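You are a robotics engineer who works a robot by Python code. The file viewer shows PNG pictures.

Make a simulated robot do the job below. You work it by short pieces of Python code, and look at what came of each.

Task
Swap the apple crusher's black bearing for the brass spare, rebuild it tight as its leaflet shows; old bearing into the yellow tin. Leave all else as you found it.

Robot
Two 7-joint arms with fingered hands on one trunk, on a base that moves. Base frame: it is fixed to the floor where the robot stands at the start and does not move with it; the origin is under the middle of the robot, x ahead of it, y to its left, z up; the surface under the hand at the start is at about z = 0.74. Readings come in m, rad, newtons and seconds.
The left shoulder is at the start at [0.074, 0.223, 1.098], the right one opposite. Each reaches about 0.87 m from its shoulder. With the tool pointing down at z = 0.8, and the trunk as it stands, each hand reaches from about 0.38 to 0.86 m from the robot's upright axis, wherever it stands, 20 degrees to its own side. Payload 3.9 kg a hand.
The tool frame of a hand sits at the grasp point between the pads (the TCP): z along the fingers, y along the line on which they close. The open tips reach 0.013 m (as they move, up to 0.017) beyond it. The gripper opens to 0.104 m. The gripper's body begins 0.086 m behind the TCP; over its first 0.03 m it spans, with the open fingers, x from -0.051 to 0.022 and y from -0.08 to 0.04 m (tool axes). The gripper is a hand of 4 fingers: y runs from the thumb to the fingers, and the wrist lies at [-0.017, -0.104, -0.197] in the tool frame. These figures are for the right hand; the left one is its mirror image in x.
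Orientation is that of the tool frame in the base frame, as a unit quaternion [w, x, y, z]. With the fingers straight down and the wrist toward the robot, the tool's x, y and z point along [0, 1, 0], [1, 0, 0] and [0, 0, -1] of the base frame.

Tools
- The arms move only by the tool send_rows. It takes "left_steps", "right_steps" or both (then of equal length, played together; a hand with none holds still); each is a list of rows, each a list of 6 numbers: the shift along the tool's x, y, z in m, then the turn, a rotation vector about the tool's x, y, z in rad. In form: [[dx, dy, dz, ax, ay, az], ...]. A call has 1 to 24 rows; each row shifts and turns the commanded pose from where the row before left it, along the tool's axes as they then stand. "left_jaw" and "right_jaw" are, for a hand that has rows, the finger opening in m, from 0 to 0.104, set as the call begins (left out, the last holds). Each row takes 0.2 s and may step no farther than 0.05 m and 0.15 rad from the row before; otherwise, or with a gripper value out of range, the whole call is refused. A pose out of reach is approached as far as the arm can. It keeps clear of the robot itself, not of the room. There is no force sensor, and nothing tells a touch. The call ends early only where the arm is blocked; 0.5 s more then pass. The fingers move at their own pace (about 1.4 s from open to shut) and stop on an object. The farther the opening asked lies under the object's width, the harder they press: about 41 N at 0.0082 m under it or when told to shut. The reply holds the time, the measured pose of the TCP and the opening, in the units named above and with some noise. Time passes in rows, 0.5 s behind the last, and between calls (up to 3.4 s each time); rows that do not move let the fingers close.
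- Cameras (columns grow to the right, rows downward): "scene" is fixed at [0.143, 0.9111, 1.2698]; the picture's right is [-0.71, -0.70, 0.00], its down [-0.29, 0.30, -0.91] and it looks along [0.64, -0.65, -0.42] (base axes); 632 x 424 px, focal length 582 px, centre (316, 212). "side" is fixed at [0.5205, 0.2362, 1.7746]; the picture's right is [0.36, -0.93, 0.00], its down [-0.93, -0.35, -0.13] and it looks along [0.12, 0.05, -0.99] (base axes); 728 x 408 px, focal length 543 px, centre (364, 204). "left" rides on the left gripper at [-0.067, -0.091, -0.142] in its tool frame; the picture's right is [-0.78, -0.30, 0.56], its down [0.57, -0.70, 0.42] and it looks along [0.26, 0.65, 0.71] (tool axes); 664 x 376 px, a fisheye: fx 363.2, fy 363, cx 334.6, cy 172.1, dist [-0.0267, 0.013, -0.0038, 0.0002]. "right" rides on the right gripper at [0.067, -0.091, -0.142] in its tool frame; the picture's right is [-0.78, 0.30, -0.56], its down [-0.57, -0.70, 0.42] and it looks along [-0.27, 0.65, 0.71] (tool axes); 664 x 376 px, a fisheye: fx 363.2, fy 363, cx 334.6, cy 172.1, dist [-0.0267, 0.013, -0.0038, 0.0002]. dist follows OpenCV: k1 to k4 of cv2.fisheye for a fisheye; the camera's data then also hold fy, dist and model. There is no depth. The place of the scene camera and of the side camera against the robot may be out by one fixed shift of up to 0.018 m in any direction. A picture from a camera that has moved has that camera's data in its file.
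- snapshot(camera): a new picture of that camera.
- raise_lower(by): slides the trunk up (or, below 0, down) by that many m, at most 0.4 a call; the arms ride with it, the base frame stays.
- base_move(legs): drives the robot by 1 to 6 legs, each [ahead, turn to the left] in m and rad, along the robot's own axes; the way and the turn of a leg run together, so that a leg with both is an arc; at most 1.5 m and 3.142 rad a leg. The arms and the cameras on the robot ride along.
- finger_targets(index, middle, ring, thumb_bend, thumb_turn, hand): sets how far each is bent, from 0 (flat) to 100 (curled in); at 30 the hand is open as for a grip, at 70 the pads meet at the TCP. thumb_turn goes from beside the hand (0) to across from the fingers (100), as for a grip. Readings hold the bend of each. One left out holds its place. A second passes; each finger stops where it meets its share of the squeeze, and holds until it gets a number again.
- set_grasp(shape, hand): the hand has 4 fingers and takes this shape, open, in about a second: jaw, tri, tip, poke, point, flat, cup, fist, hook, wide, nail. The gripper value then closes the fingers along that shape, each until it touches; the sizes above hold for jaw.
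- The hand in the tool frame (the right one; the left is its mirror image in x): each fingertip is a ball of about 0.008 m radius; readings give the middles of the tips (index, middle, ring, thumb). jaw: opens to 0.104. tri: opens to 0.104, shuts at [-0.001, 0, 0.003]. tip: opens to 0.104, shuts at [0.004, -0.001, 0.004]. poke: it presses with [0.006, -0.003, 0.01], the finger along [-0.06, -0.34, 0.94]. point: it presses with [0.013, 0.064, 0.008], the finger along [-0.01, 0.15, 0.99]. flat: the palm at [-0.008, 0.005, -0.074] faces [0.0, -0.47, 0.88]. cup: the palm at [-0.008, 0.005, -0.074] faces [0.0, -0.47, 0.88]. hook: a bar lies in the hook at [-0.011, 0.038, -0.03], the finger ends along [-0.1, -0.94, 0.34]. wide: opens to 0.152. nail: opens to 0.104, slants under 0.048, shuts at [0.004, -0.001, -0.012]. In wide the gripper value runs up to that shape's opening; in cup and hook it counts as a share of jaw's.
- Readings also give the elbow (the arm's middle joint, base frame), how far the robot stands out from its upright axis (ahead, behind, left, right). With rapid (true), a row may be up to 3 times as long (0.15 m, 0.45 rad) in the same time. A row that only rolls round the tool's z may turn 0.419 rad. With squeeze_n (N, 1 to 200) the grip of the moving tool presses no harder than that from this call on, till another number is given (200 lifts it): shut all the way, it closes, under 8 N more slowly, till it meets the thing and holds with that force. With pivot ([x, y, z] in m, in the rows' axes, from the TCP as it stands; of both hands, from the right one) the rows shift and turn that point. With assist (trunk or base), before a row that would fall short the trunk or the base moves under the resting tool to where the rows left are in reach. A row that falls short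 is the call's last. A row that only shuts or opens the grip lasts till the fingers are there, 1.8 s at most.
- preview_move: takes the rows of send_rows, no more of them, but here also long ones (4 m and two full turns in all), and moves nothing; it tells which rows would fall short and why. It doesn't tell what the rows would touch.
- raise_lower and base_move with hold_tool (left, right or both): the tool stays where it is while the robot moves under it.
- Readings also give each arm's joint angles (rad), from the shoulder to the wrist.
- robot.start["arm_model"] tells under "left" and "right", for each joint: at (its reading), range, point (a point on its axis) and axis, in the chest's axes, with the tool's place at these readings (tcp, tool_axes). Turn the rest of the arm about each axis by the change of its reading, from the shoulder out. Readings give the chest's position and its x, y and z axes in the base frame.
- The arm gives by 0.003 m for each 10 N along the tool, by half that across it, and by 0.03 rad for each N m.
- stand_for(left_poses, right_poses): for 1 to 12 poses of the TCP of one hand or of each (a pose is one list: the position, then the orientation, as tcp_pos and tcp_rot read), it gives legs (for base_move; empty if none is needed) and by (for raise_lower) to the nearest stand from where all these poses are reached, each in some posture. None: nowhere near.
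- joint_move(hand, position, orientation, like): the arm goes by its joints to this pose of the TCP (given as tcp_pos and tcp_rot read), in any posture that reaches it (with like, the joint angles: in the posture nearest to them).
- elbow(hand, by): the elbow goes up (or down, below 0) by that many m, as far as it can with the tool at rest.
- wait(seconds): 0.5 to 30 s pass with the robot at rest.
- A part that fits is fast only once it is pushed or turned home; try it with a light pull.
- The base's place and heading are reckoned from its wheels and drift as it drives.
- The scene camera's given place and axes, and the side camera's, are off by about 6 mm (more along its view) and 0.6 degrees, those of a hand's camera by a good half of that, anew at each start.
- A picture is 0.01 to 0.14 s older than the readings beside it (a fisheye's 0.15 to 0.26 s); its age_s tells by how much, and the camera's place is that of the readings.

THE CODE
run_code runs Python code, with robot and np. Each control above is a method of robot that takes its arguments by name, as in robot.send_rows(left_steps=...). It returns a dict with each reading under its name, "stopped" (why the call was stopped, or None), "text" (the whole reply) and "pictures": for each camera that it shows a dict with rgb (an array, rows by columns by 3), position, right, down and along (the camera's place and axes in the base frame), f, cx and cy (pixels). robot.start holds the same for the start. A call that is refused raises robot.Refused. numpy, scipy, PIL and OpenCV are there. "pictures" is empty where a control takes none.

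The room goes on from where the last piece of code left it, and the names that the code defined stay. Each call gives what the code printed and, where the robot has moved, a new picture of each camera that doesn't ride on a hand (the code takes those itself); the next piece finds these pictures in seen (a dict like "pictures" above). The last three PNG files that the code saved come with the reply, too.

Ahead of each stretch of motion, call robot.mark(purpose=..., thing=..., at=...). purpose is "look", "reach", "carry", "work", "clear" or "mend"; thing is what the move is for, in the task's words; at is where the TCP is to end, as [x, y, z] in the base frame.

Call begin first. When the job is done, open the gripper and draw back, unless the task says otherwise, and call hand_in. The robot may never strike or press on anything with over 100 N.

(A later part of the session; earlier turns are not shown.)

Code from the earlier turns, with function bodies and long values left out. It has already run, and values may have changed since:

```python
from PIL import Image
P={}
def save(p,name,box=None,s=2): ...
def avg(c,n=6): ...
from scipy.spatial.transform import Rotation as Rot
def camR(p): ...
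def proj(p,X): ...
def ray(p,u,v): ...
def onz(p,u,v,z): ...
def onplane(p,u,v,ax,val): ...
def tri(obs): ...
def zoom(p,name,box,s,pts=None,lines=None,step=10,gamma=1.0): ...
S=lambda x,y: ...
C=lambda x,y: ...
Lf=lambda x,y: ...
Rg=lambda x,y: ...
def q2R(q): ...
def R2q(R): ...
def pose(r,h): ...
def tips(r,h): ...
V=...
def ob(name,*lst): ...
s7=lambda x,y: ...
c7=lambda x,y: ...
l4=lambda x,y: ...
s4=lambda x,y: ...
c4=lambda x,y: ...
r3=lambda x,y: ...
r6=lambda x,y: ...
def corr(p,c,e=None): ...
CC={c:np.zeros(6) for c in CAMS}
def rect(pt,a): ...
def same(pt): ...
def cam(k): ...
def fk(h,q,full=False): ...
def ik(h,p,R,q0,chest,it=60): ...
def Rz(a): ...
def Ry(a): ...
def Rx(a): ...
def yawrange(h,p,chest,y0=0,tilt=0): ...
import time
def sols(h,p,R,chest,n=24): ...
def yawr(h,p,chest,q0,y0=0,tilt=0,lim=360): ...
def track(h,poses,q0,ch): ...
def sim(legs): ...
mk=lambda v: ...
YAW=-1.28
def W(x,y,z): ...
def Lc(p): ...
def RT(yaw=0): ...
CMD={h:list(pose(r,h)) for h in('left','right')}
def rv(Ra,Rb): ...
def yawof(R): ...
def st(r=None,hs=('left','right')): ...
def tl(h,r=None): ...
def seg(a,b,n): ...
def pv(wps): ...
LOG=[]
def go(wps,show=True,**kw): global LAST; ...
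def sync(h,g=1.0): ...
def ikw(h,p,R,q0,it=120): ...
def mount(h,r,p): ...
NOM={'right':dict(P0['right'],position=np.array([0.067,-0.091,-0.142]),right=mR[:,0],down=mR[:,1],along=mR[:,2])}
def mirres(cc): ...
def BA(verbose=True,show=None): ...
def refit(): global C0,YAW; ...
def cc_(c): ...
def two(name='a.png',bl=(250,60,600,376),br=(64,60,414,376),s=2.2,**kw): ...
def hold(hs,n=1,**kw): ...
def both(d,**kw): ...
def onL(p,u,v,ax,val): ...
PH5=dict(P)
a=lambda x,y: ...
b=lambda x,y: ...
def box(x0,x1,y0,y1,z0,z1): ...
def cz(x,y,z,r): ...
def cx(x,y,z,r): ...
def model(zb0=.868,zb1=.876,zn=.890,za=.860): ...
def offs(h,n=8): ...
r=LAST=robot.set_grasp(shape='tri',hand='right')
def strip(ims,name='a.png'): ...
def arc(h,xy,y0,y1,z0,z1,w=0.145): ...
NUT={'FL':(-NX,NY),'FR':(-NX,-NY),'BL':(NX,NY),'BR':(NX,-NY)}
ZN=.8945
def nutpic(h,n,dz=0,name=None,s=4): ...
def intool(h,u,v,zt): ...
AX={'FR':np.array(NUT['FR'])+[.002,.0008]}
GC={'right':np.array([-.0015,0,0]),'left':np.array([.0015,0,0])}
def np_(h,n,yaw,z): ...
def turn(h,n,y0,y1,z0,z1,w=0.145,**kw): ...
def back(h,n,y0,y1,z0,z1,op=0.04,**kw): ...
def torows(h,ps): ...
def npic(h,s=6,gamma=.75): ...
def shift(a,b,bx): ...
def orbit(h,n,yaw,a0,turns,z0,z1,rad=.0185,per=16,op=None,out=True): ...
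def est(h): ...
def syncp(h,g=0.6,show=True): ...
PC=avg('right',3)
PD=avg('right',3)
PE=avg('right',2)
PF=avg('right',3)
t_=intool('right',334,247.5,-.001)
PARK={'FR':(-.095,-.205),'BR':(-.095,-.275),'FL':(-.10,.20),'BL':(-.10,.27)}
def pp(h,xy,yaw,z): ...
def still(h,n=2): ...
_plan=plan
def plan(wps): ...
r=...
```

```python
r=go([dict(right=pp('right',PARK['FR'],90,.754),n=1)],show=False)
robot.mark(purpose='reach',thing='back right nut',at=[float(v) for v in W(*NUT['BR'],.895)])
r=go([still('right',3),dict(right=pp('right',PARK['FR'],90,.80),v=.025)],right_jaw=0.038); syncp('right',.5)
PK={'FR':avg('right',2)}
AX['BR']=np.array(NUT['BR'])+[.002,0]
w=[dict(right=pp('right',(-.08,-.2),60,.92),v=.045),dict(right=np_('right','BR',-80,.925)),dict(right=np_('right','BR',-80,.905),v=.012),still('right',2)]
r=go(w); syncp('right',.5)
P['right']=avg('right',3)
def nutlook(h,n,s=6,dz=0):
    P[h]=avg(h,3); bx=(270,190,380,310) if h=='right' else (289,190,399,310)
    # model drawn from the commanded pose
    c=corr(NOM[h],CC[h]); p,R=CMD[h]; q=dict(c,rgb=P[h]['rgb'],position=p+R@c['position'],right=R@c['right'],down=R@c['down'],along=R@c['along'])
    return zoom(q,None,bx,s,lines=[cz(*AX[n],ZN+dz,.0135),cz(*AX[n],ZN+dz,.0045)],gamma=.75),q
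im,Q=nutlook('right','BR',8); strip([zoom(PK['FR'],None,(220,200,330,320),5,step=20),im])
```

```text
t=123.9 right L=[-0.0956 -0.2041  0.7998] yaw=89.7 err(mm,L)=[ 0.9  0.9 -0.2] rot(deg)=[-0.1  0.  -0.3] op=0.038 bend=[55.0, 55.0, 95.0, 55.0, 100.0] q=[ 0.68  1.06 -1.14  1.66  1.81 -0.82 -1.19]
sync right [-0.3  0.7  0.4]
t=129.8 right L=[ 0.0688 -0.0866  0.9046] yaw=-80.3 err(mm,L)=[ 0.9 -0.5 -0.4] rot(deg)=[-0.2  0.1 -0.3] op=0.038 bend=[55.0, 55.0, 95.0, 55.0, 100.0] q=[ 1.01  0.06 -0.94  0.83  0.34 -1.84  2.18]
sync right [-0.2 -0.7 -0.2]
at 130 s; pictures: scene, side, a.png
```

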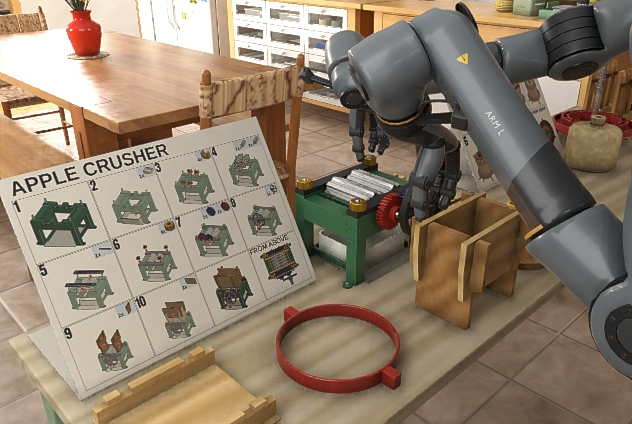

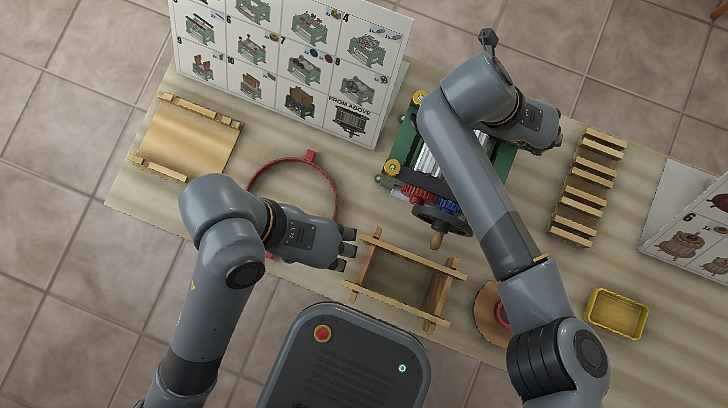

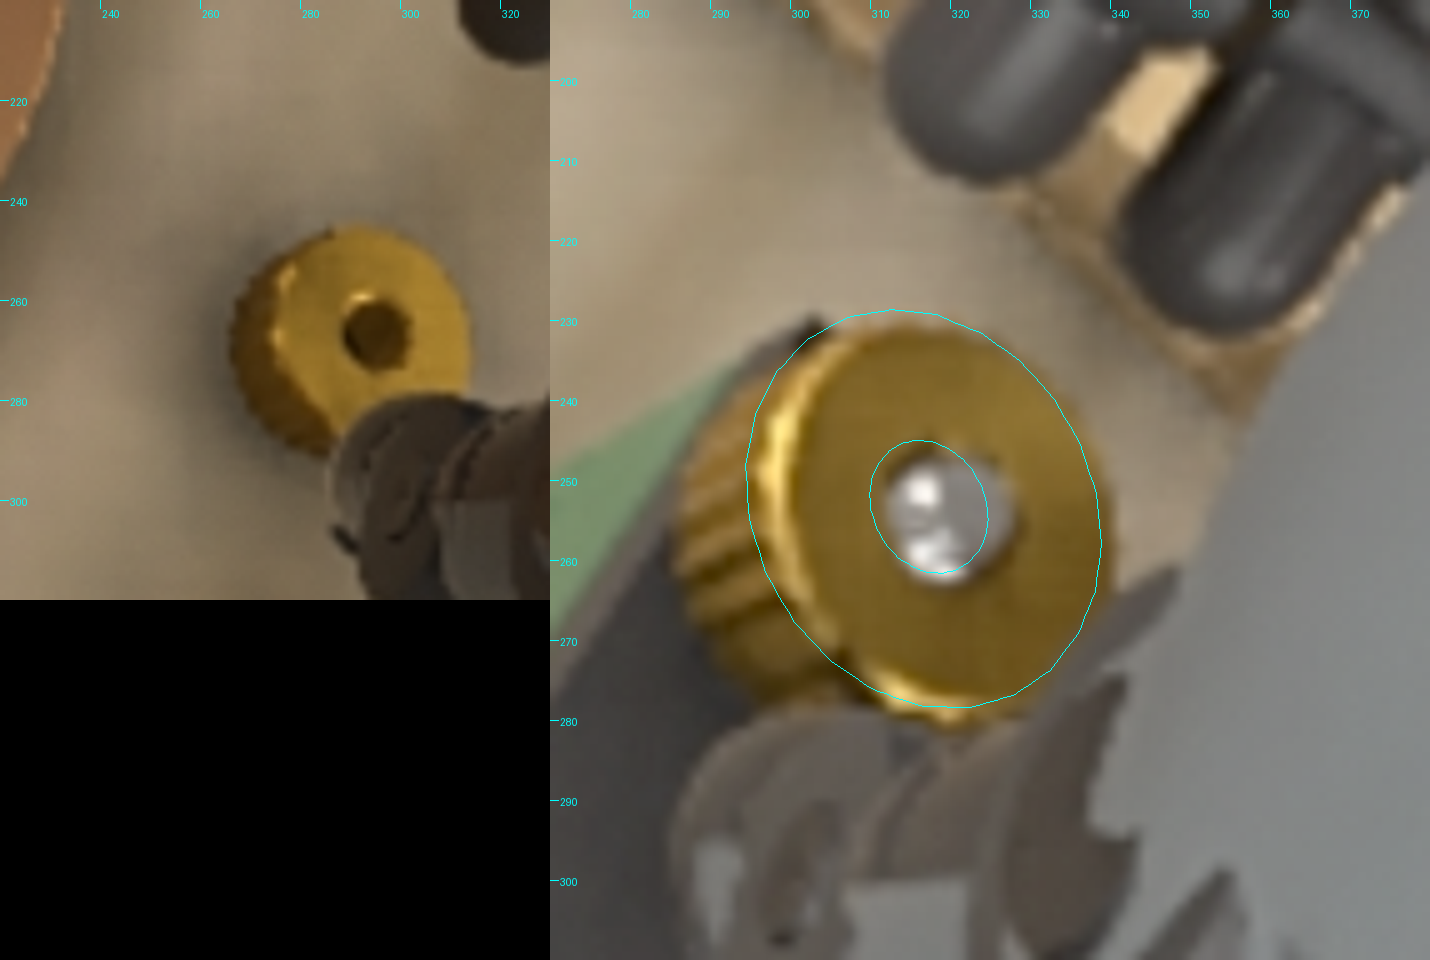

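```python
AX['BR']=AX['BR']+[-.0012,-.0002]
GC['right'][:]=[-.003,.0005,0]; GC['left'][:]=[.003,.0005,0]
def back(h,n,y0,y1,z1,op=0.038,**kw):
    k=int(np.ceil(abs(np.radians(y1-y0))/0.40-1e-6)); c=W(*AX[n],z1+.0025)
    w=[still(h,2),dict({h:(c,None)},n=1)]+[dict({h:(c,RT(y0+(y1-y0)*i/k))},w=.41) for i in range(1,k+1)]+[dict({h:np_(h,n,y1,z1)},n=1),still(h,1)]
    return go(w,**{h+'_jaw':op},**kw)
def check(h):
    e=(pose(LAST,h)[0]-CMD[h][0])@Rz(YAW)*1000; op=LAST[h+'_opening']
    print(f"  t={LAST['time_s']} err={e.round(1)} op={op} tips={np.round(np.array(LAST[h+'_fingertips'])[[0,1,3],:2]*1000,1).tolist()}")
    if np.hypot(*e[:2])>6 or op<0.0145: raise RuntimeError('grip off')
IM=[]
def small(h,s=4):
    P[h]=avg(h,2); return zoom(P[h],None,(290,215,365,285) if h=='right' else (304,215,379,285),s,gamma=.75,step=0)
def grid(ims,name='a.png',nc=5):
    w,hh=ims[0].size; im=Image.new('RGB',(w*min(nc,len(ims)),hh*((len(ims)-1)//nc+1)))
    for i,a in enumerate(ims): im.paste(a,(w*(i%nc),hh*(i//nc)))
    im.save(name)
robot.mark(purpose='work',thing='back right nut',at=[float(v) for v in W(*NUT['BR'],.9)])
h,n='right','BR'; y0,y1=-80,105; z=.8952
r=go([dict(right=np_(h,n,y0,z),n=2)],show=False)
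pv([dict({h:np_(h,n,y0+(y1-y0)*i/23,z)},w=.15) for i in range(1,24)])
for k in range(5):
    if k: back(h,n,y1,y0,z,show=False); syncp(h,.35)
    IM.append(small(h))
    hold([h],**{h+'_jaw':.013 if k==0 else .0155},show=False)
    turn(h,n,y0,y1,z,z+.0008,show=False); check(h); IM.append(small(h)); z+=.0007
grid(IM[0::2]+IM[1::2])
```

```text
23 every row is in reach
right fingertips at the last pose, as now bent (base frame): [[0.808, 0.123, 0.891], [0.827, 0.128, 0.891], [0.854, 0.1, 0.948], [0.828, 0.072, 0.892]]
  t=136.8 err=[-2.2 -0.7 -1.7] op=0.0181 tips=[[7.8, 11.8], [-11.2, 17.6], [0.3, -16.1]]
sync right [ 1.4  0.3 -0.5]
  t=147.4 err=[-1.2 -0.2 -1.3] op=0.018 tips=[[8.3, 14.6], [-11.2, 17.5], [0.5, -17.5]]
sync right [ 1.  -0.7 -0.9]
  t=158.5 err=[ 0.7 -1.2 -1.8] op=0.0188 tips=[[8.1, 15.1], [-10.6, 17.1], [0.7, -15.5]]
sync right [ 2.  -2.  -2.9]
  t=169.6 err=[-0.2 -0.9 -3.1] op=0.0189 tips=[[8.3, 14.9], [-11.4, 17.2], [1.5, -16.3]]
sync right [-0.8 -0.1 -1.2]
  t=180.4 err=[-0.9 -1.1 -2.4] op=0.0182 tips=[[8.0, 13.9], [-11.1, 17.4], [0.7, -16.9]]
at 180 s; pictures: scene, side, a.png
```

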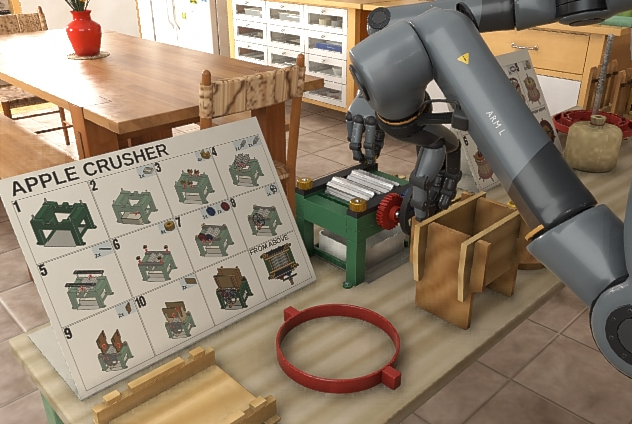

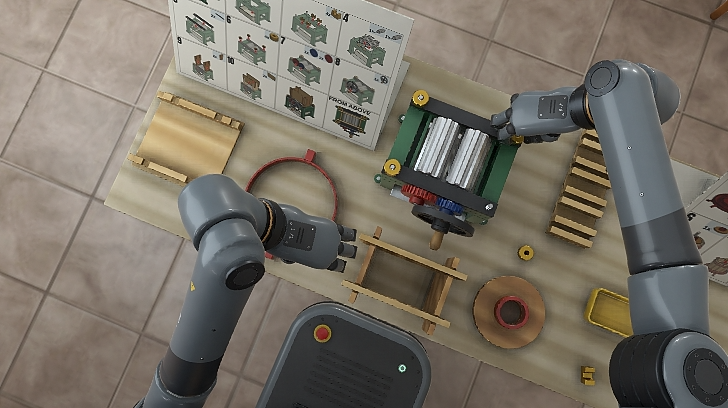

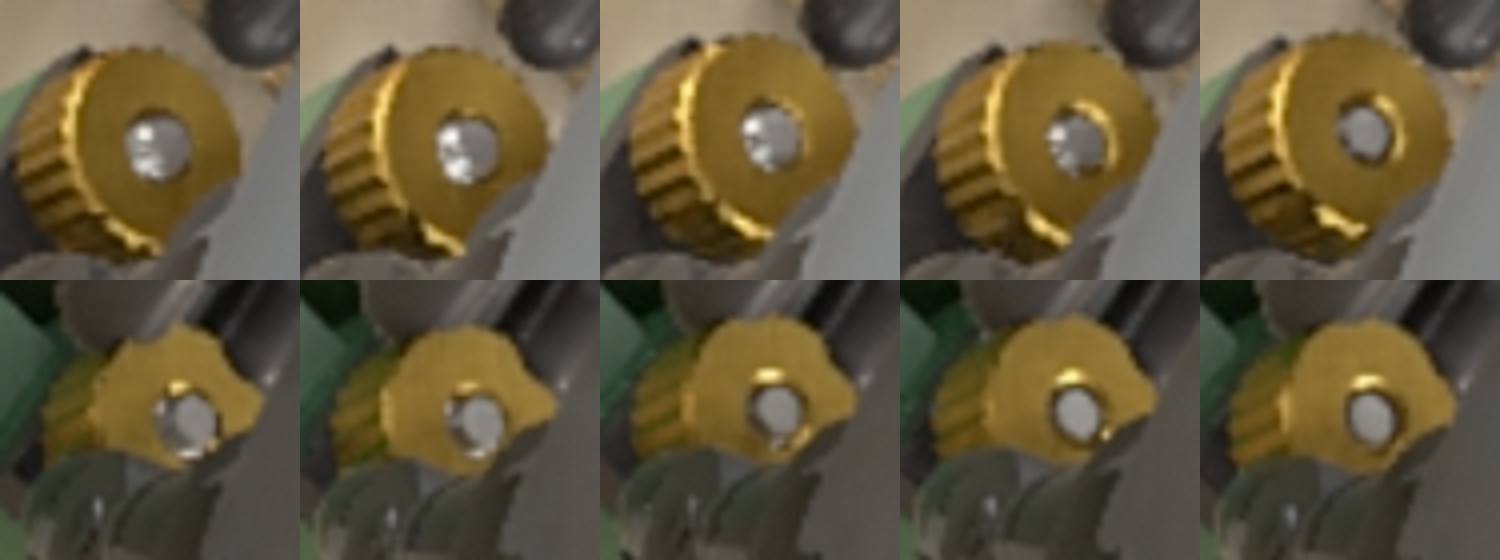

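```python
for rows in ([[0,0,0,0,0,0]]*24,[[0,0,-.00004,0,0,0]]*24,[[0,0,-.00014,0,0,0]]*24,[[0,0,-.0004,0,0,0]]*24,[[0,0,0,0,0,.0004]]*24,[[0,0,0,0,0,.0014]]*24):
    r_=robot.preview_move(right_steps=rows); print(rows[0],r_['text'].split('\n')[-1][-110:])
print(r_.keys()); print(Lc(CMD['right'][0]), CMD['right'][0]+np.array(LAST['right_fingertips'])@CMD['right'][1].T)
```

```text
[0, 0, 0, 0, 0, 0]  bent (base frame): [[0.811, 0.113, 0.892], [0.829, 0.12, 0.893], [0.853, 0.103, 0.96], [0.825, 0.084, 0.894]]
[0, 0, -4e-05, 0, 0, 0]  bent (base frame): [[0.811, 0.113, 0.892], [0.829, 0.12, 0.893], [0.853, 0.103, 0.96], [0.825, 0.084, 0.894]]
[0, 0, -0.00014, 0, 0, 0] bent (base frame): [[0.811, 0.113, 0.895], [0.829, 0.12, 0.896], [0.853, 0.103, 0.963], [0.825, 0.084, 0.897]]
[0, 0, -0.0004, 0, 0, 0]  bent (base frame): [[0.811, 0.113, 0.902], [0.829, 0.12, 0.903], [0.853, 0.103, 0.97], [0.825, 0.084, 0.904]]
[0, 0, 0, 0, 0, 0.0004]  bent (base frame): [[0.811, 0.113, 0.892], [0.829, 0.12, 0.893], [0.853, 0.102, 0.96], [0.825, 0.084, 0.894]]
[0, 0, 0, 0, 0, 0.0014]  bent (base frame): [[0.812, 0.113, 0.892], [0.83, 0.119, 0.893], [0.853, 0.102, 0.96], [0.825, 0.084, 0.894]]
dict_keys(['stopped', 'text', 'every row is in reach', 'right fingertips at the last pose, as now bent (base frame)', 'pictures'])
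[ 0.0625 -0.0878  0.8988] [[0.8105 0.1116 0.894 ]
 [0.8282 0.1196 0.8961]
 [0.852  0.1026 0.9628]
 [0.8249 0.0834 0.8964]]
at 180 s; pictures: scene, side
```

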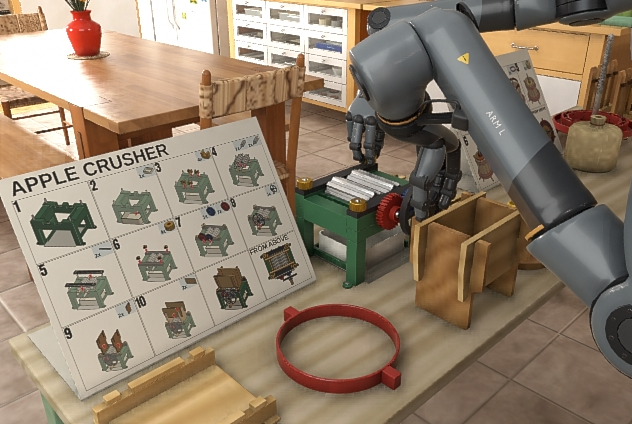

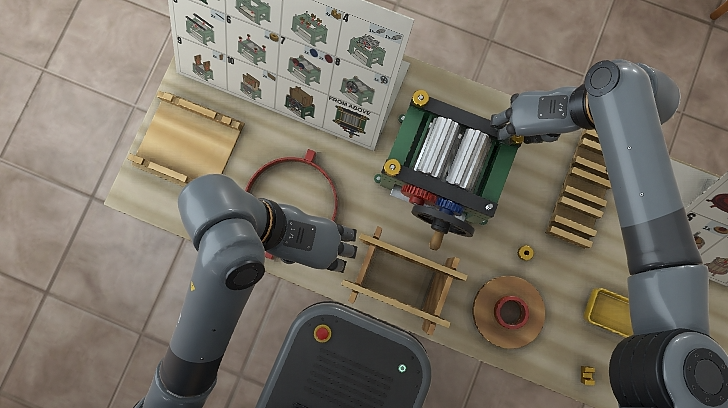

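```python
def pvt(h,rows):
    r_=robot.preview_move(**{h+'_steps':[[float(v) for v in q] for q in rows]})
    k=[k for k in r_ if 'fingertips' in k and k.startswith(h)]
    return np.array(r_[k[0]]) if k else None
def truecmd(h,apply=True,rot=True):
    p,R=CMD[h]; ft=np.array(LAST[h+'_fingertips'])
    def mean_at(d):
        out=[]
        for k in range(5):
            o=(R.T@(np.ones(3)*(k-2)*2e-4)).round(4); t=pvt(h,[np.r_[d+o,0,0,0]])
            out.append(t-R@o)
        return np.mean(out,0)
    t0=mean_at(np.zeros(3)); R2=R
    if rot:
        ez=(t0-mean_at(np.array([0,0,-.12]))).mean(0)/.12; ey=(t0-mean_at(np.array([0,-.08,-.0]))).mean(0)/.08
        U,S_,Vt=np.linalg.svd(np.c_[np.cross(ey,ez),ey,ez]); R2=U@Vt
    p2=(t0-ft@R2.T).mean(0)
    print('truecmd',h,((p2-p)@Rz(YAW)*1000).round(1),np.degrees(R@rv(R,R2)).round(2))
    if apply: CMD[h]=[p2,R2]
def torows(h,ps,ret=False):
    rows=[]; p,R=CMD[h]
    for p2,R2 in ps:
        d=(R.T@(p2-p)).round(4); a=rv(R,R2).round(4)
        if abs(a[2])>0.15: d[:]=0; a[:2]=0
        rows.append([float(v) for v in np.r_[d,a]]); p=p+R@d; R=R@Rot.from_rotvec(a).as_matrix()
    return (rows,[p,R]) if ret else rows
def go(wps,show=True,**kw):
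    global LAST
    o=plan(wps); n=len(list(o.values())[0]); nc=int(np.ceil(n/24)); k=0
    for c in range(nc):
        m=int(np.ceil((n-k)/(nc-c))); rr={h:torows(h,o[h][k:k+m],True) for h in o}
        r=robot.send_rows(**{h+'_steps':rr[h][0] for h in o},**(kw if c==0 else {})); LAST=r; k+=m
        for h in o: CMD[h]=rr[h][1]
        LOG.append((r['time_s'],{h:(CMD[h][0].copy(),CMD[h][1].copy(),*pose(r,h)) for h in CMD}))
        if r['stopped']:
            print(r['text'][:700]); st(r,list(o)); raise RuntimeError('stopped: '+str(r['stopped']))
    if show: st(r,list(o))
    return r
t=time.time(); truecmd('right',False); truecmd('left',False); print(time.time()-t); st()
```

```text
truecmd right [ 0.6  0.5 -2.4] [-0.03  0.05 -0.83]
truecmd left [ 1.1 -1.6  1.4] [-0.04 -0.07  0.17]
2.7026875019073486
t=180.4 left L=[-0.2399  0.1386  0.9601] yaw=-79.7 err(mm,L)=[ 0.5 -1.5  0.1] rot(deg)=[ 0.1 -0.1  0.3] op=0.0314 bend=[58.0, 58.0, 58.0, 58.0, 100.0] q=[-0.24  0.1  -0.13  2.51  0.75 -1.94 -0.89]
t=180.4 right L=[ 0.0615 -0.0889  0.8964] yaw=104.0 err(mm,L)=[-0.9 -1.1 -2.4] rot(deg)=[ 0.1 -0.1 -1. ] op=0.0182 bend=[65.0, 63.0, 100.0, 62.0, 100.0] q=[ 1.19  0.42 -1.12  0.72  1.95 -1.28 -1.5 ]
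at 180 s; pictures: scene, side
```

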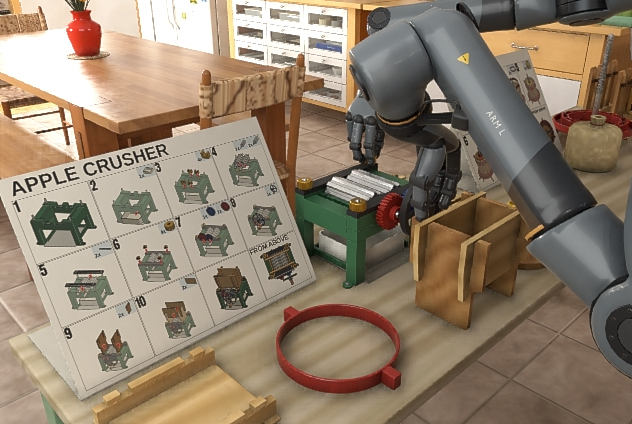

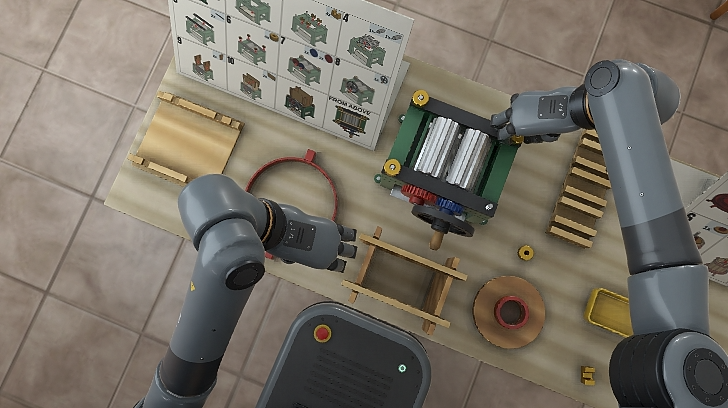

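```python
truecmd('right'); truecmd('left')
IM=[]
def stroke(h,n,y0,y1,z,dz=.0008,pull=0,jaw=.0155,first=False):
    if not first: back(h,n,y1,y0,z,show=False)
    IM.append(small(h))
    hold([h],**{h+'_jaw':jaw},show=False)
    turn(h,n,y0,y1,z,z+dz,show=False); check(h); IM.append(small(h))
    if pull:
        go([dict({h:np_(h,n,y1,z+dz+pull)},n=2),still(h,1)],show=False); check(h); IM.append(small(h))
stroke('right','BR',-80,105,.8975,pull=.004); grid(IM)
```

```text
truecmd right [ 0.6  0.5 -2.4] [-0.03  0.05 -0.83]
truecmd left [ 1.1 -1.6  1.4] [-0.04 -0.07  0.17]
  t=191.3 err=[-0.8 -0.8  0.3] op=0.0182 tips=[[7.3, 14.0], [-11.0, 17.0], [0.1, -18.5]]
  t=192.3 err=[-0.5 -1.5 -2.9] op=0.0181 tips=[[7.9, 13.5], [-11.0, 17.0], [0.1, -17.2]]
at 192 s; pictures: scene, side, a.png
```

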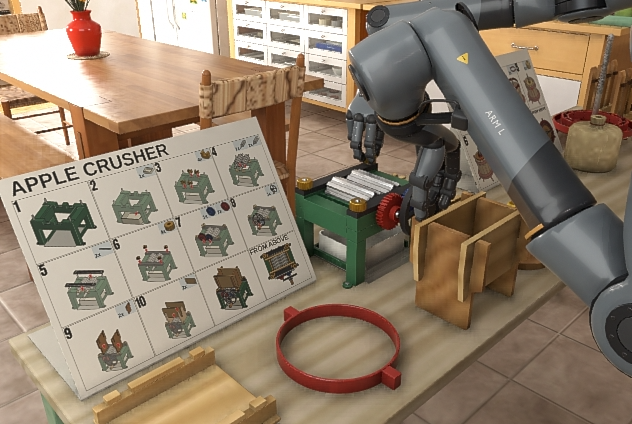

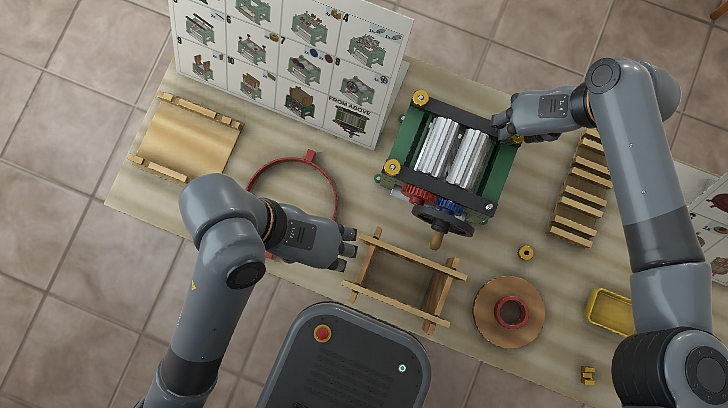

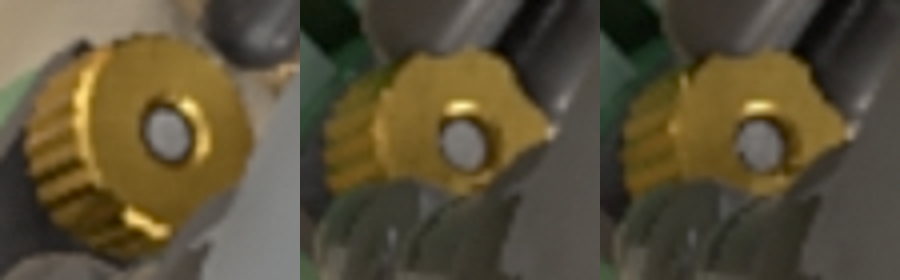

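```python
IM=[]
stroke('right','BR',-80,105,.898); stroke('right','BR',-80,105,.8987,pull=.004); grid(IM)
```

```text
t=203.7 err=[ 0.1 -0.5  0.4] op=0.0186 tips=[[7.9, 15.0], [-11.7, 17.0], [0.5, -17.7]]
  t=215.0 err=[-0.6 -1.1  0.2] op=0.0196 tips=[[7.8, 15.1], [-11.4, 16.7], [-0.1, -16.6]]
  t=216.1 err=[ 1.6 -0.8 -1.5] op=0.0195 tips=[[7.8, 15.1], [-10.8, 17.2], [-0.1, -16.6]]
at 216 s; pictures: scene, side, a.png
```

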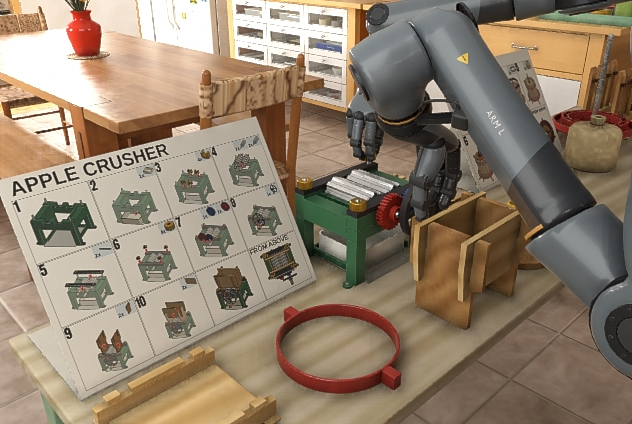

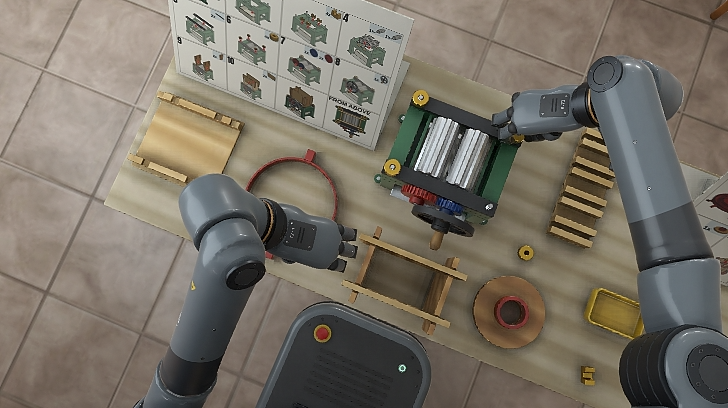

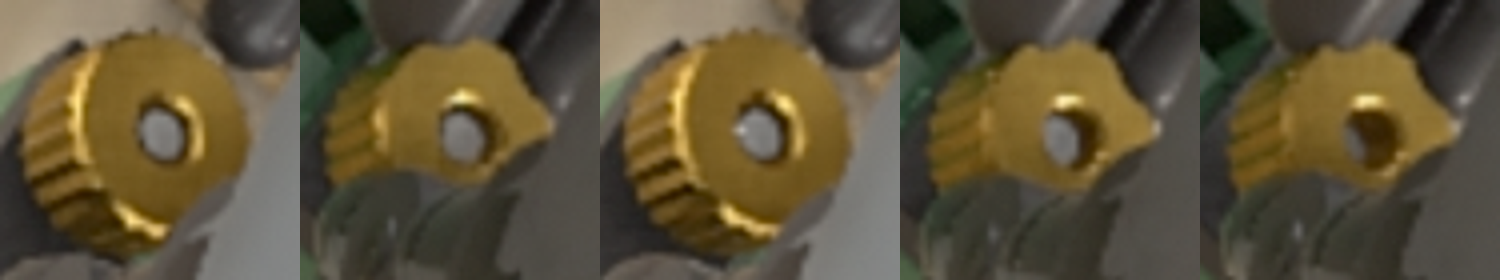

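```python
print(intool('right',290+(1375-1200)/4,215+130/4,-.001))
robot.mark(purpose='carry',thing='back right nut',at=[float(v) for v in W(*PARK['BR'],.755)])
r=go([dict(right=np_('right','BR',105,.925),v=.006),dict(right=pp('right',(.0,-.19),95,.915),v=.035),dict(right=pp('right',PARK['BR'],90,.86),v=.04),dict(right=pp('right',PARK['BR'],90,.775),v=.035),dict(right=pp('right',PARK['BR'],90,.7545),v=.007),still('right',1)])
i1=small('right',6)
robot.mark(purpose='clear',thing='back right nut',at=[float(v) for v in W(-.1,-.27,.93)])
r=go([still('right',3),dict(right=pp('right',PARK['BR'],90,.80),v=.025),dict(right=(W(-.12,-.27,.94),RT(45)),v=.04),still('right',1)],right_jaw=0.038)
P['right']=avg('right',2); strip([i1,zoom(P['right'],None,(0,0,450,376),2,step=50)])
```

```text
[-0.0035  0.0011 -0.001 ]
t=220.3 right L=[-0.0989 -0.2738  0.755 ] yaw=89.9 err(mm,L)=[-0.9  1.8  0.5] rot(deg)=[ 0.1  0.1 -0.1] op=0.0187 bend=[66.0, 63.0, 100.0, 63.0, 100.0] q=[ 0.83  1.07 -1.41  1.41  2.2  -0.77 -1.58]
t=224.2 right L=[-0.1211 -0.2688  0.939 ] yaw=44.6 err(mm,L)=[-1.1  1.2 -1. ] rot(deg)=[-0.   0.  -0.4] op=0.039 bend=[56.0, 55.0, 95.0, 55.0, 100.0] q=[ 1.11  1.7  -1.71  2.28  1.13 -0.3   0.23]
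at 224 s; pictures: scene, side, a.png
```

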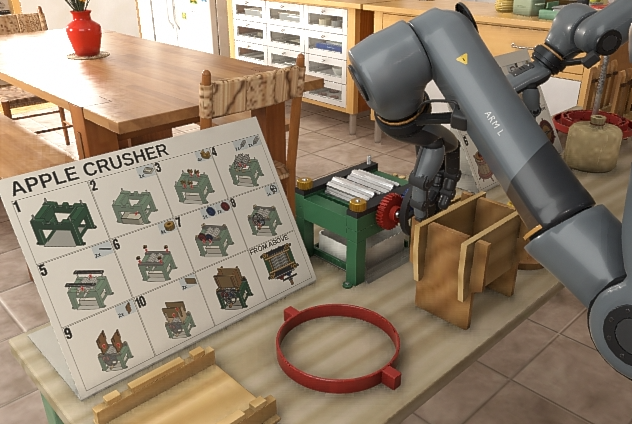

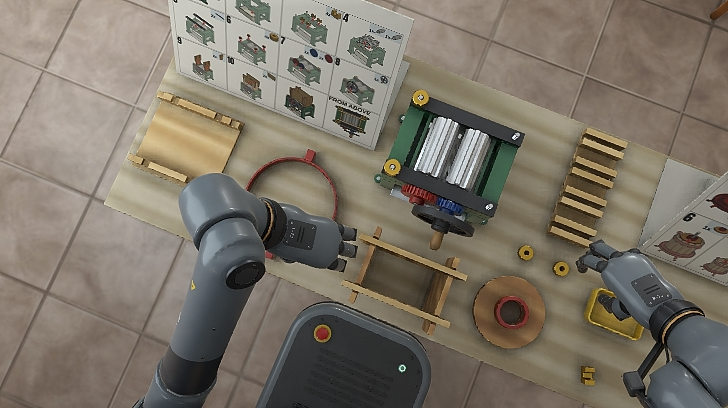

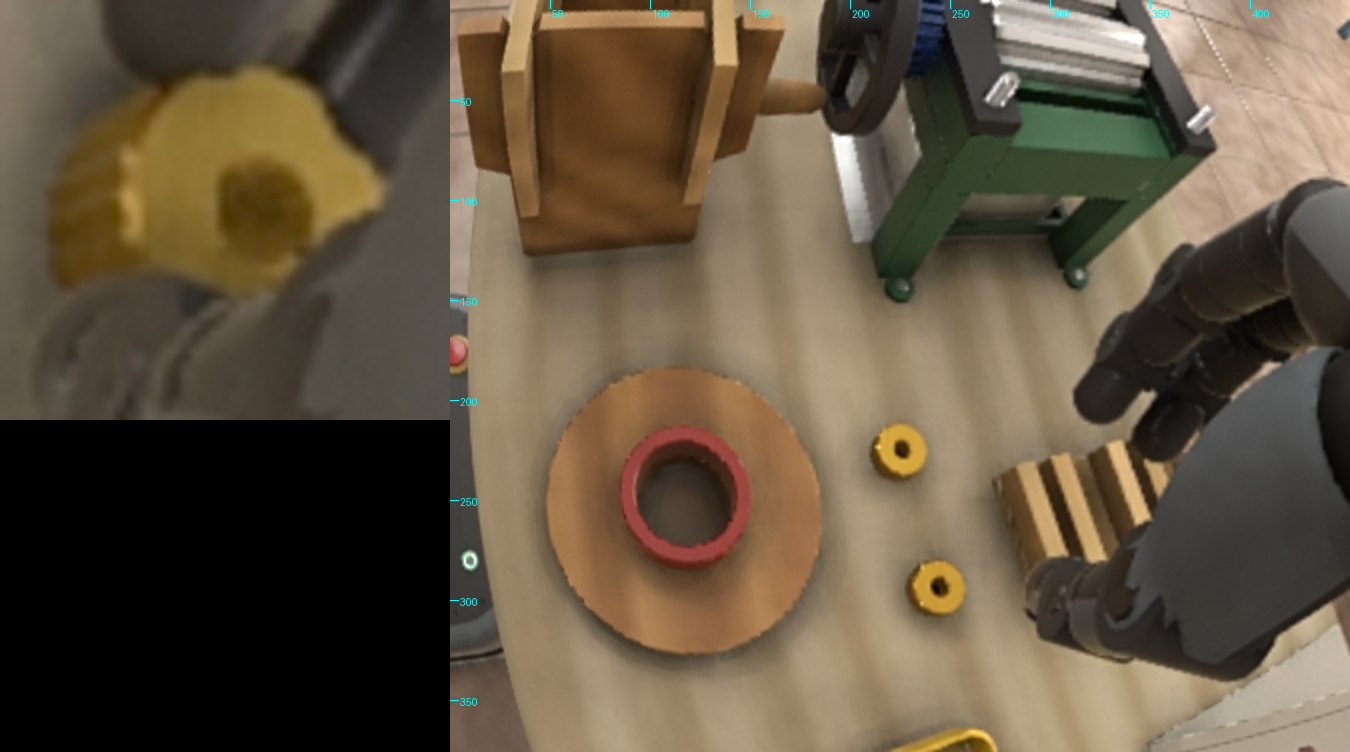

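```python
def spheres(h,op=.038):
    a=op/2+.008; L=[]
    def chain(pts,rs):
        for i in range(len(pts)-1):
            for t in np.linspace(0,1,4): L.append(np.r_[np.array(pts[i])*(1-t)+np.array(pts[i+1])*t,rs[i]*(1-t)+rs[i+1]*t])
    for x in(.009,-.011): chain([(x,a,.004),(x,a+.005,-.018),(x,a*.6+.026,-.042),(x,.028,-.088)],[.009,.012,.013,.014])
    chain([(-.03,-.007,-.055),(-.032,.008,-.03),(-.034,.032,-.042),(-.036,.024,-.088)],[.009,.012,.013,.015])
    chain([(0,-a,.003),(0,-a-.004,-.018),(0,-a*.6-.022,-.045),(0,-.045,-.09)],[.010,.014,.016,.022])
    for x in(-.036,.007): chain([(x,.022,-.1),(x,-.03,-.125),(x,-.065,-.112)],[.016,.018,.015])
    chain([(-.017,-.06,-.14),(-.017,-.104,-.197)],[.042,.055]); chain([(.067,-.091,-.142),(.08,-.11,-.16)],[.02,.025])
    L=np.array(L); 
    if h=='left': L[:,0]*=-1
    return L
def leafdist(c):
    A=np.array([-.0163,.746]); B=np.array([.1337,1.008]); Cc=np.array([.178,.742]); q=c[:,[0,2]]; ds=[]
    for a,b in((A,B),(B,Cc)):
        t=np.clip((q-a)@(b-a)/((b-a)@(b-a)),0,1); ds.append(np.linalg.norm(q-a-t[:,None]*(b-a),axis=1))
    return np.hypot(np.min(ds,0)-.002,np.maximum(0,.134-c[:,1]))
def clear(h,p,R,op=.038):
    S_=spheres(h,op); c=Lc(p+S_[:,:3]@R.T); d=leafdist(c)-S_[:,3]; return d.min(),S_[d.argmin(),:3]
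AX['FL']=np.array(NUT['FL'])+[.0015,0]; AX['BL']=np.array(NUT['BL'])+[.001,0]
for yaw in range(-140,101,10):
    print(yaw,[(round(d*1000),s.round(3).tolist()) for d,s in [clear(h,*np_(h,'BL',yaw,.895)) for h in('left','right')]])
```

```text
-140 [(-8, [0.017, -0.06, -0.14]), (-3, [-0.017, -0.06, -0.14])]
-130 [(-9, [0.017, -0.06, -0.14]), (-1, [0.007, -0.065, -0.112])]
-120 [(-7, [0.036, -0.065, -0.112]), (0, [0.0, -0.04, -0.06])]
-110 [(-5, [0.036, -0.065, -0.112]), (0, [0.0, -0.038, -0.045])]
-100 [(4, [-0.0, -0.033, -0.027]), (1, [0.0, -0.036, -0.036])]
-90 [(7, [-0.0, -0.031, -0.018]), (4, [0.0, -0.033, -0.027])]
-80 [(10, [-0.0, -0.03, -0.011]), (6, [0.0, -0.031, -0.018])]
-70 [(14, [-0.0, -0.028, -0.004]), (10, [0.0, -0.03, -0.011])]
-60 [(19, [-0.0, -0.028, -0.004]), (14, [0.0, -0.028, -0.004])]
-50 [(19, [0.031, -0.002, -0.047]), (18, [0.0, -0.027, 0.003])]
-40 [(17, [0.031, 0.003, -0.038]), (22, [0.0, -0.027, 0.003])]
-30 [(14, [0.031, 0.003, -0.038]), (27, [0.0, -0.027, 0.003])]
-20 [(11, [0.032, 0.008, -0.03]), (31, [0.0, -0.027, 0.003])]
-10 [(8, [0.035, 0.029, -0.057]), (29, [0.009, 0.033, -0.073])]
0 [(3, [0.035, 0.029, -0.057]), (22, [0.009, 0.037, -0.057])]
10 [(-1, [0.034, 0.032, -0.042]), (16, [0.009, 0.037, -0.057])]
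20 [(-3, [0.034, 0.032, -0.042]), (10, [0.009, 0.042, -0.042])]
30 [(0, [0.034, 0.032, -0.042]), (3, [0.009, 0.042, -0.042])]
40 [(2, [0.011, 0.042, -0.042]), (-1, [0.009, 0.042, -0.042])]
50 [(-2, [0.011, 0.042, -0.042]), (-3, [0.009, 0.042, -0.042])]
60 [(-1, [0.011, 0.042, -0.042]), (1, [0.009, 0.039, -0.034])]
70 [(0, [-0.009, 0.042, -0.042]), (-1, [-0.011, 0.042, -0.042])]
80 [(-3, [-0.009, 0.042, -0.042]), (-1, [-0.011, 0.042, -0.042])]
90 [(-1, [-0.009, 0.039, -0.034]), (2, [-0.011, 0.039, -0.034])]
100 [(2, [-0.009, 0.035, -0.026]), (-2, [-0.034, 0.032, -0.042])]
at 224 s; pictures: none, as the robot has not moved
```

```python
robot.mark(purpose='reach',thing='front left nut',at=[float(v) for v in W(*NUT['FL'],.895)])
w=[dict(left=np_('left','FL',-150,.955))]; pv(w); r=go(w)
r=LAST=robot.set_grasp(shape='tri',hand='left'); print(r['left_fingertips'])
P['left']=avg('left',3); V['left9']=('left',P['left'],1)
r=go([dict(left=np_('left','FL',-150,.935),n=4),dict(left=np_('left','FL',-150,.908),v=.01),still('left',2)],left_jaw=0.038)
im,Q=nutlook('left','FL',8); im.save('a.png')
zoom(cam('left9'),'b.png',(300,0,664,376),3,pts=[W(*AX[k],ZN+.001) for k in AX],step=20)
```

```text
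9 every row is in reach
left fingertips at the last pose, as now bent (base frame): [[0.674, 0.276, 0.951], [0.683, 0.258, 0.951], [0.693, 0.24, 0.955], [0.72, 0.291, 0.952]]
t=226.5 left L=[-0.0639  0.088   0.9544] yaw=-150.1 err(mm,L)=[ 0.1 -1.2 -0.6] rot(deg)=[ 0.2  0.1 -0.1] op=0.0314 bend=[58.0, 58.0, 58.0, 58.0, 100.0] q=[ 0.83  0.53 -0.65  1.45  1.58 -1.93 -1.66]
[[-0.012, 0.0582, 0.0027], [0.0107, 0.0592, 0.0035], [0.0301, -0.0083, -0.0508], [-0.0002, -0.0588, 0.0011]]
t=231.5 left L=[-0.0647  0.0882  0.9076] yaw=-150.1 err(mm,L)=[-0.7 -1.  -0.4] rot(deg)=[ 0.3 -0.  -0.1] op=0.0381 bend=[55.0, 55.0, 95.0, 56.0, 100.0] q=[ 0.85  0.56 -0.81  1.37  1.61 -1.79 -1.75]
at 231 s; pictures: scene, side, a.png, b.png
```

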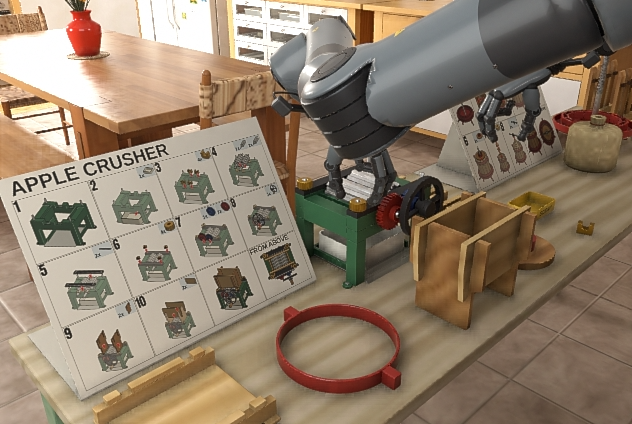

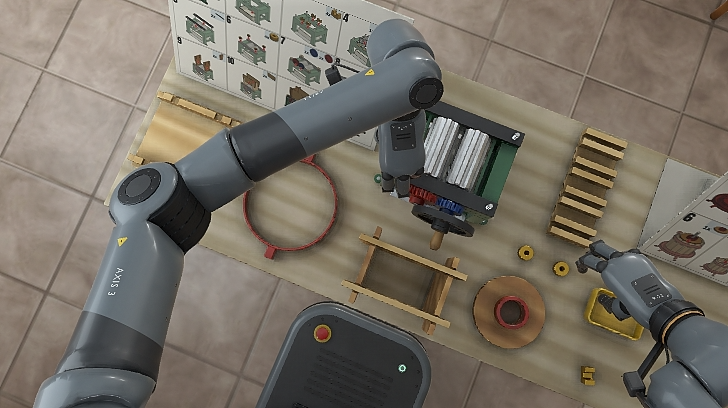

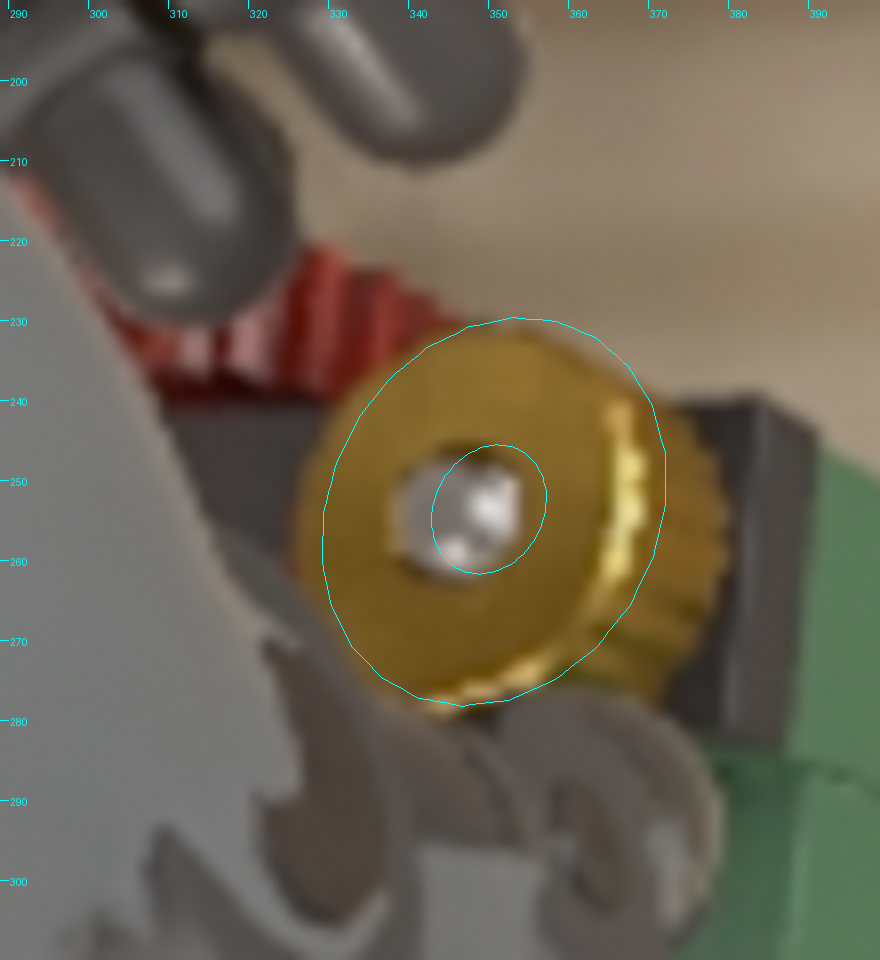

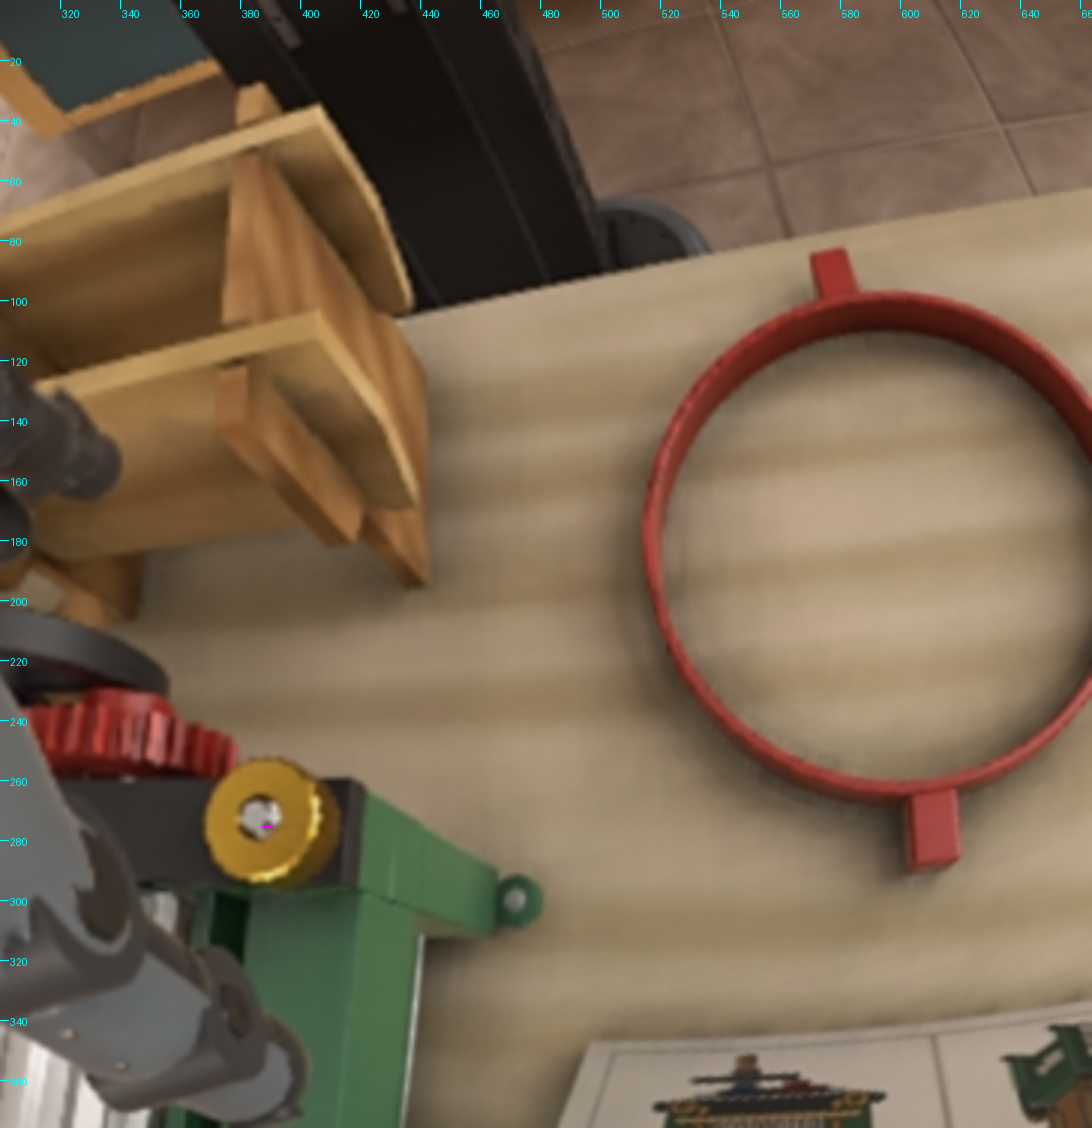

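```python
q_=onL(Q,346.3,254.6,2,ZN); print(q_,AX['FL']); AX['FL']=(0.75*q_[:2]+0.25*AX['FL'])
robot.mark(purpose='work',thing='front left nut',at=[float(v) for v in W(*AX['FL'],.9)])
h,n='left','FL'; IM=[]
go([dict(left=np_(h,n,-150,.8955),n=2)],show=False)
pv([dict({h:np_(h,n,-150+195*i/24,.8955)},w=.15) for i in range(1,25)])
stroke(h,n,-150,45,.8955,jaw=.013,first=True); st(hs=['left'])
P['scene']=avg('scene',3); zoom(P['scene'],'b.png',(310,150,420,240),8)
grid(IM)
```

```text
[-0.0624  0.084   0.8945] [-0.0629  0.0863]
24 every row is in reach
left fingertips at the last pose, as now bent (base frame): [[0.727, 0.284, 0.891], [0.713, 0.299, 0.892], [0.676, 0.289, 0.949], [0.682, 0.254, 0.892]]
  t=238.8 err=[-1.1  0.1 -0.1] op=0.0177 tips=[[-8.3, 16.7], [10.5, 17.2], [1.1, -16.8]]
t=238.8 left L=[-0.0619  0.0822  0.8962] yaw=44.8 err(mm,L)=[-1.1  0.1 -0.1] rot(deg)=[ 0.2  0.2 -0.2] op=0.0177 bend=[64.0, 63.0, 100.0, 63.0, 100.0] q=[ 0.28  0.17 -0.74  1.73 -0.34 -1.81  1.5 ]
at 239 s; pictures: scene, side, b.png, a.png
```

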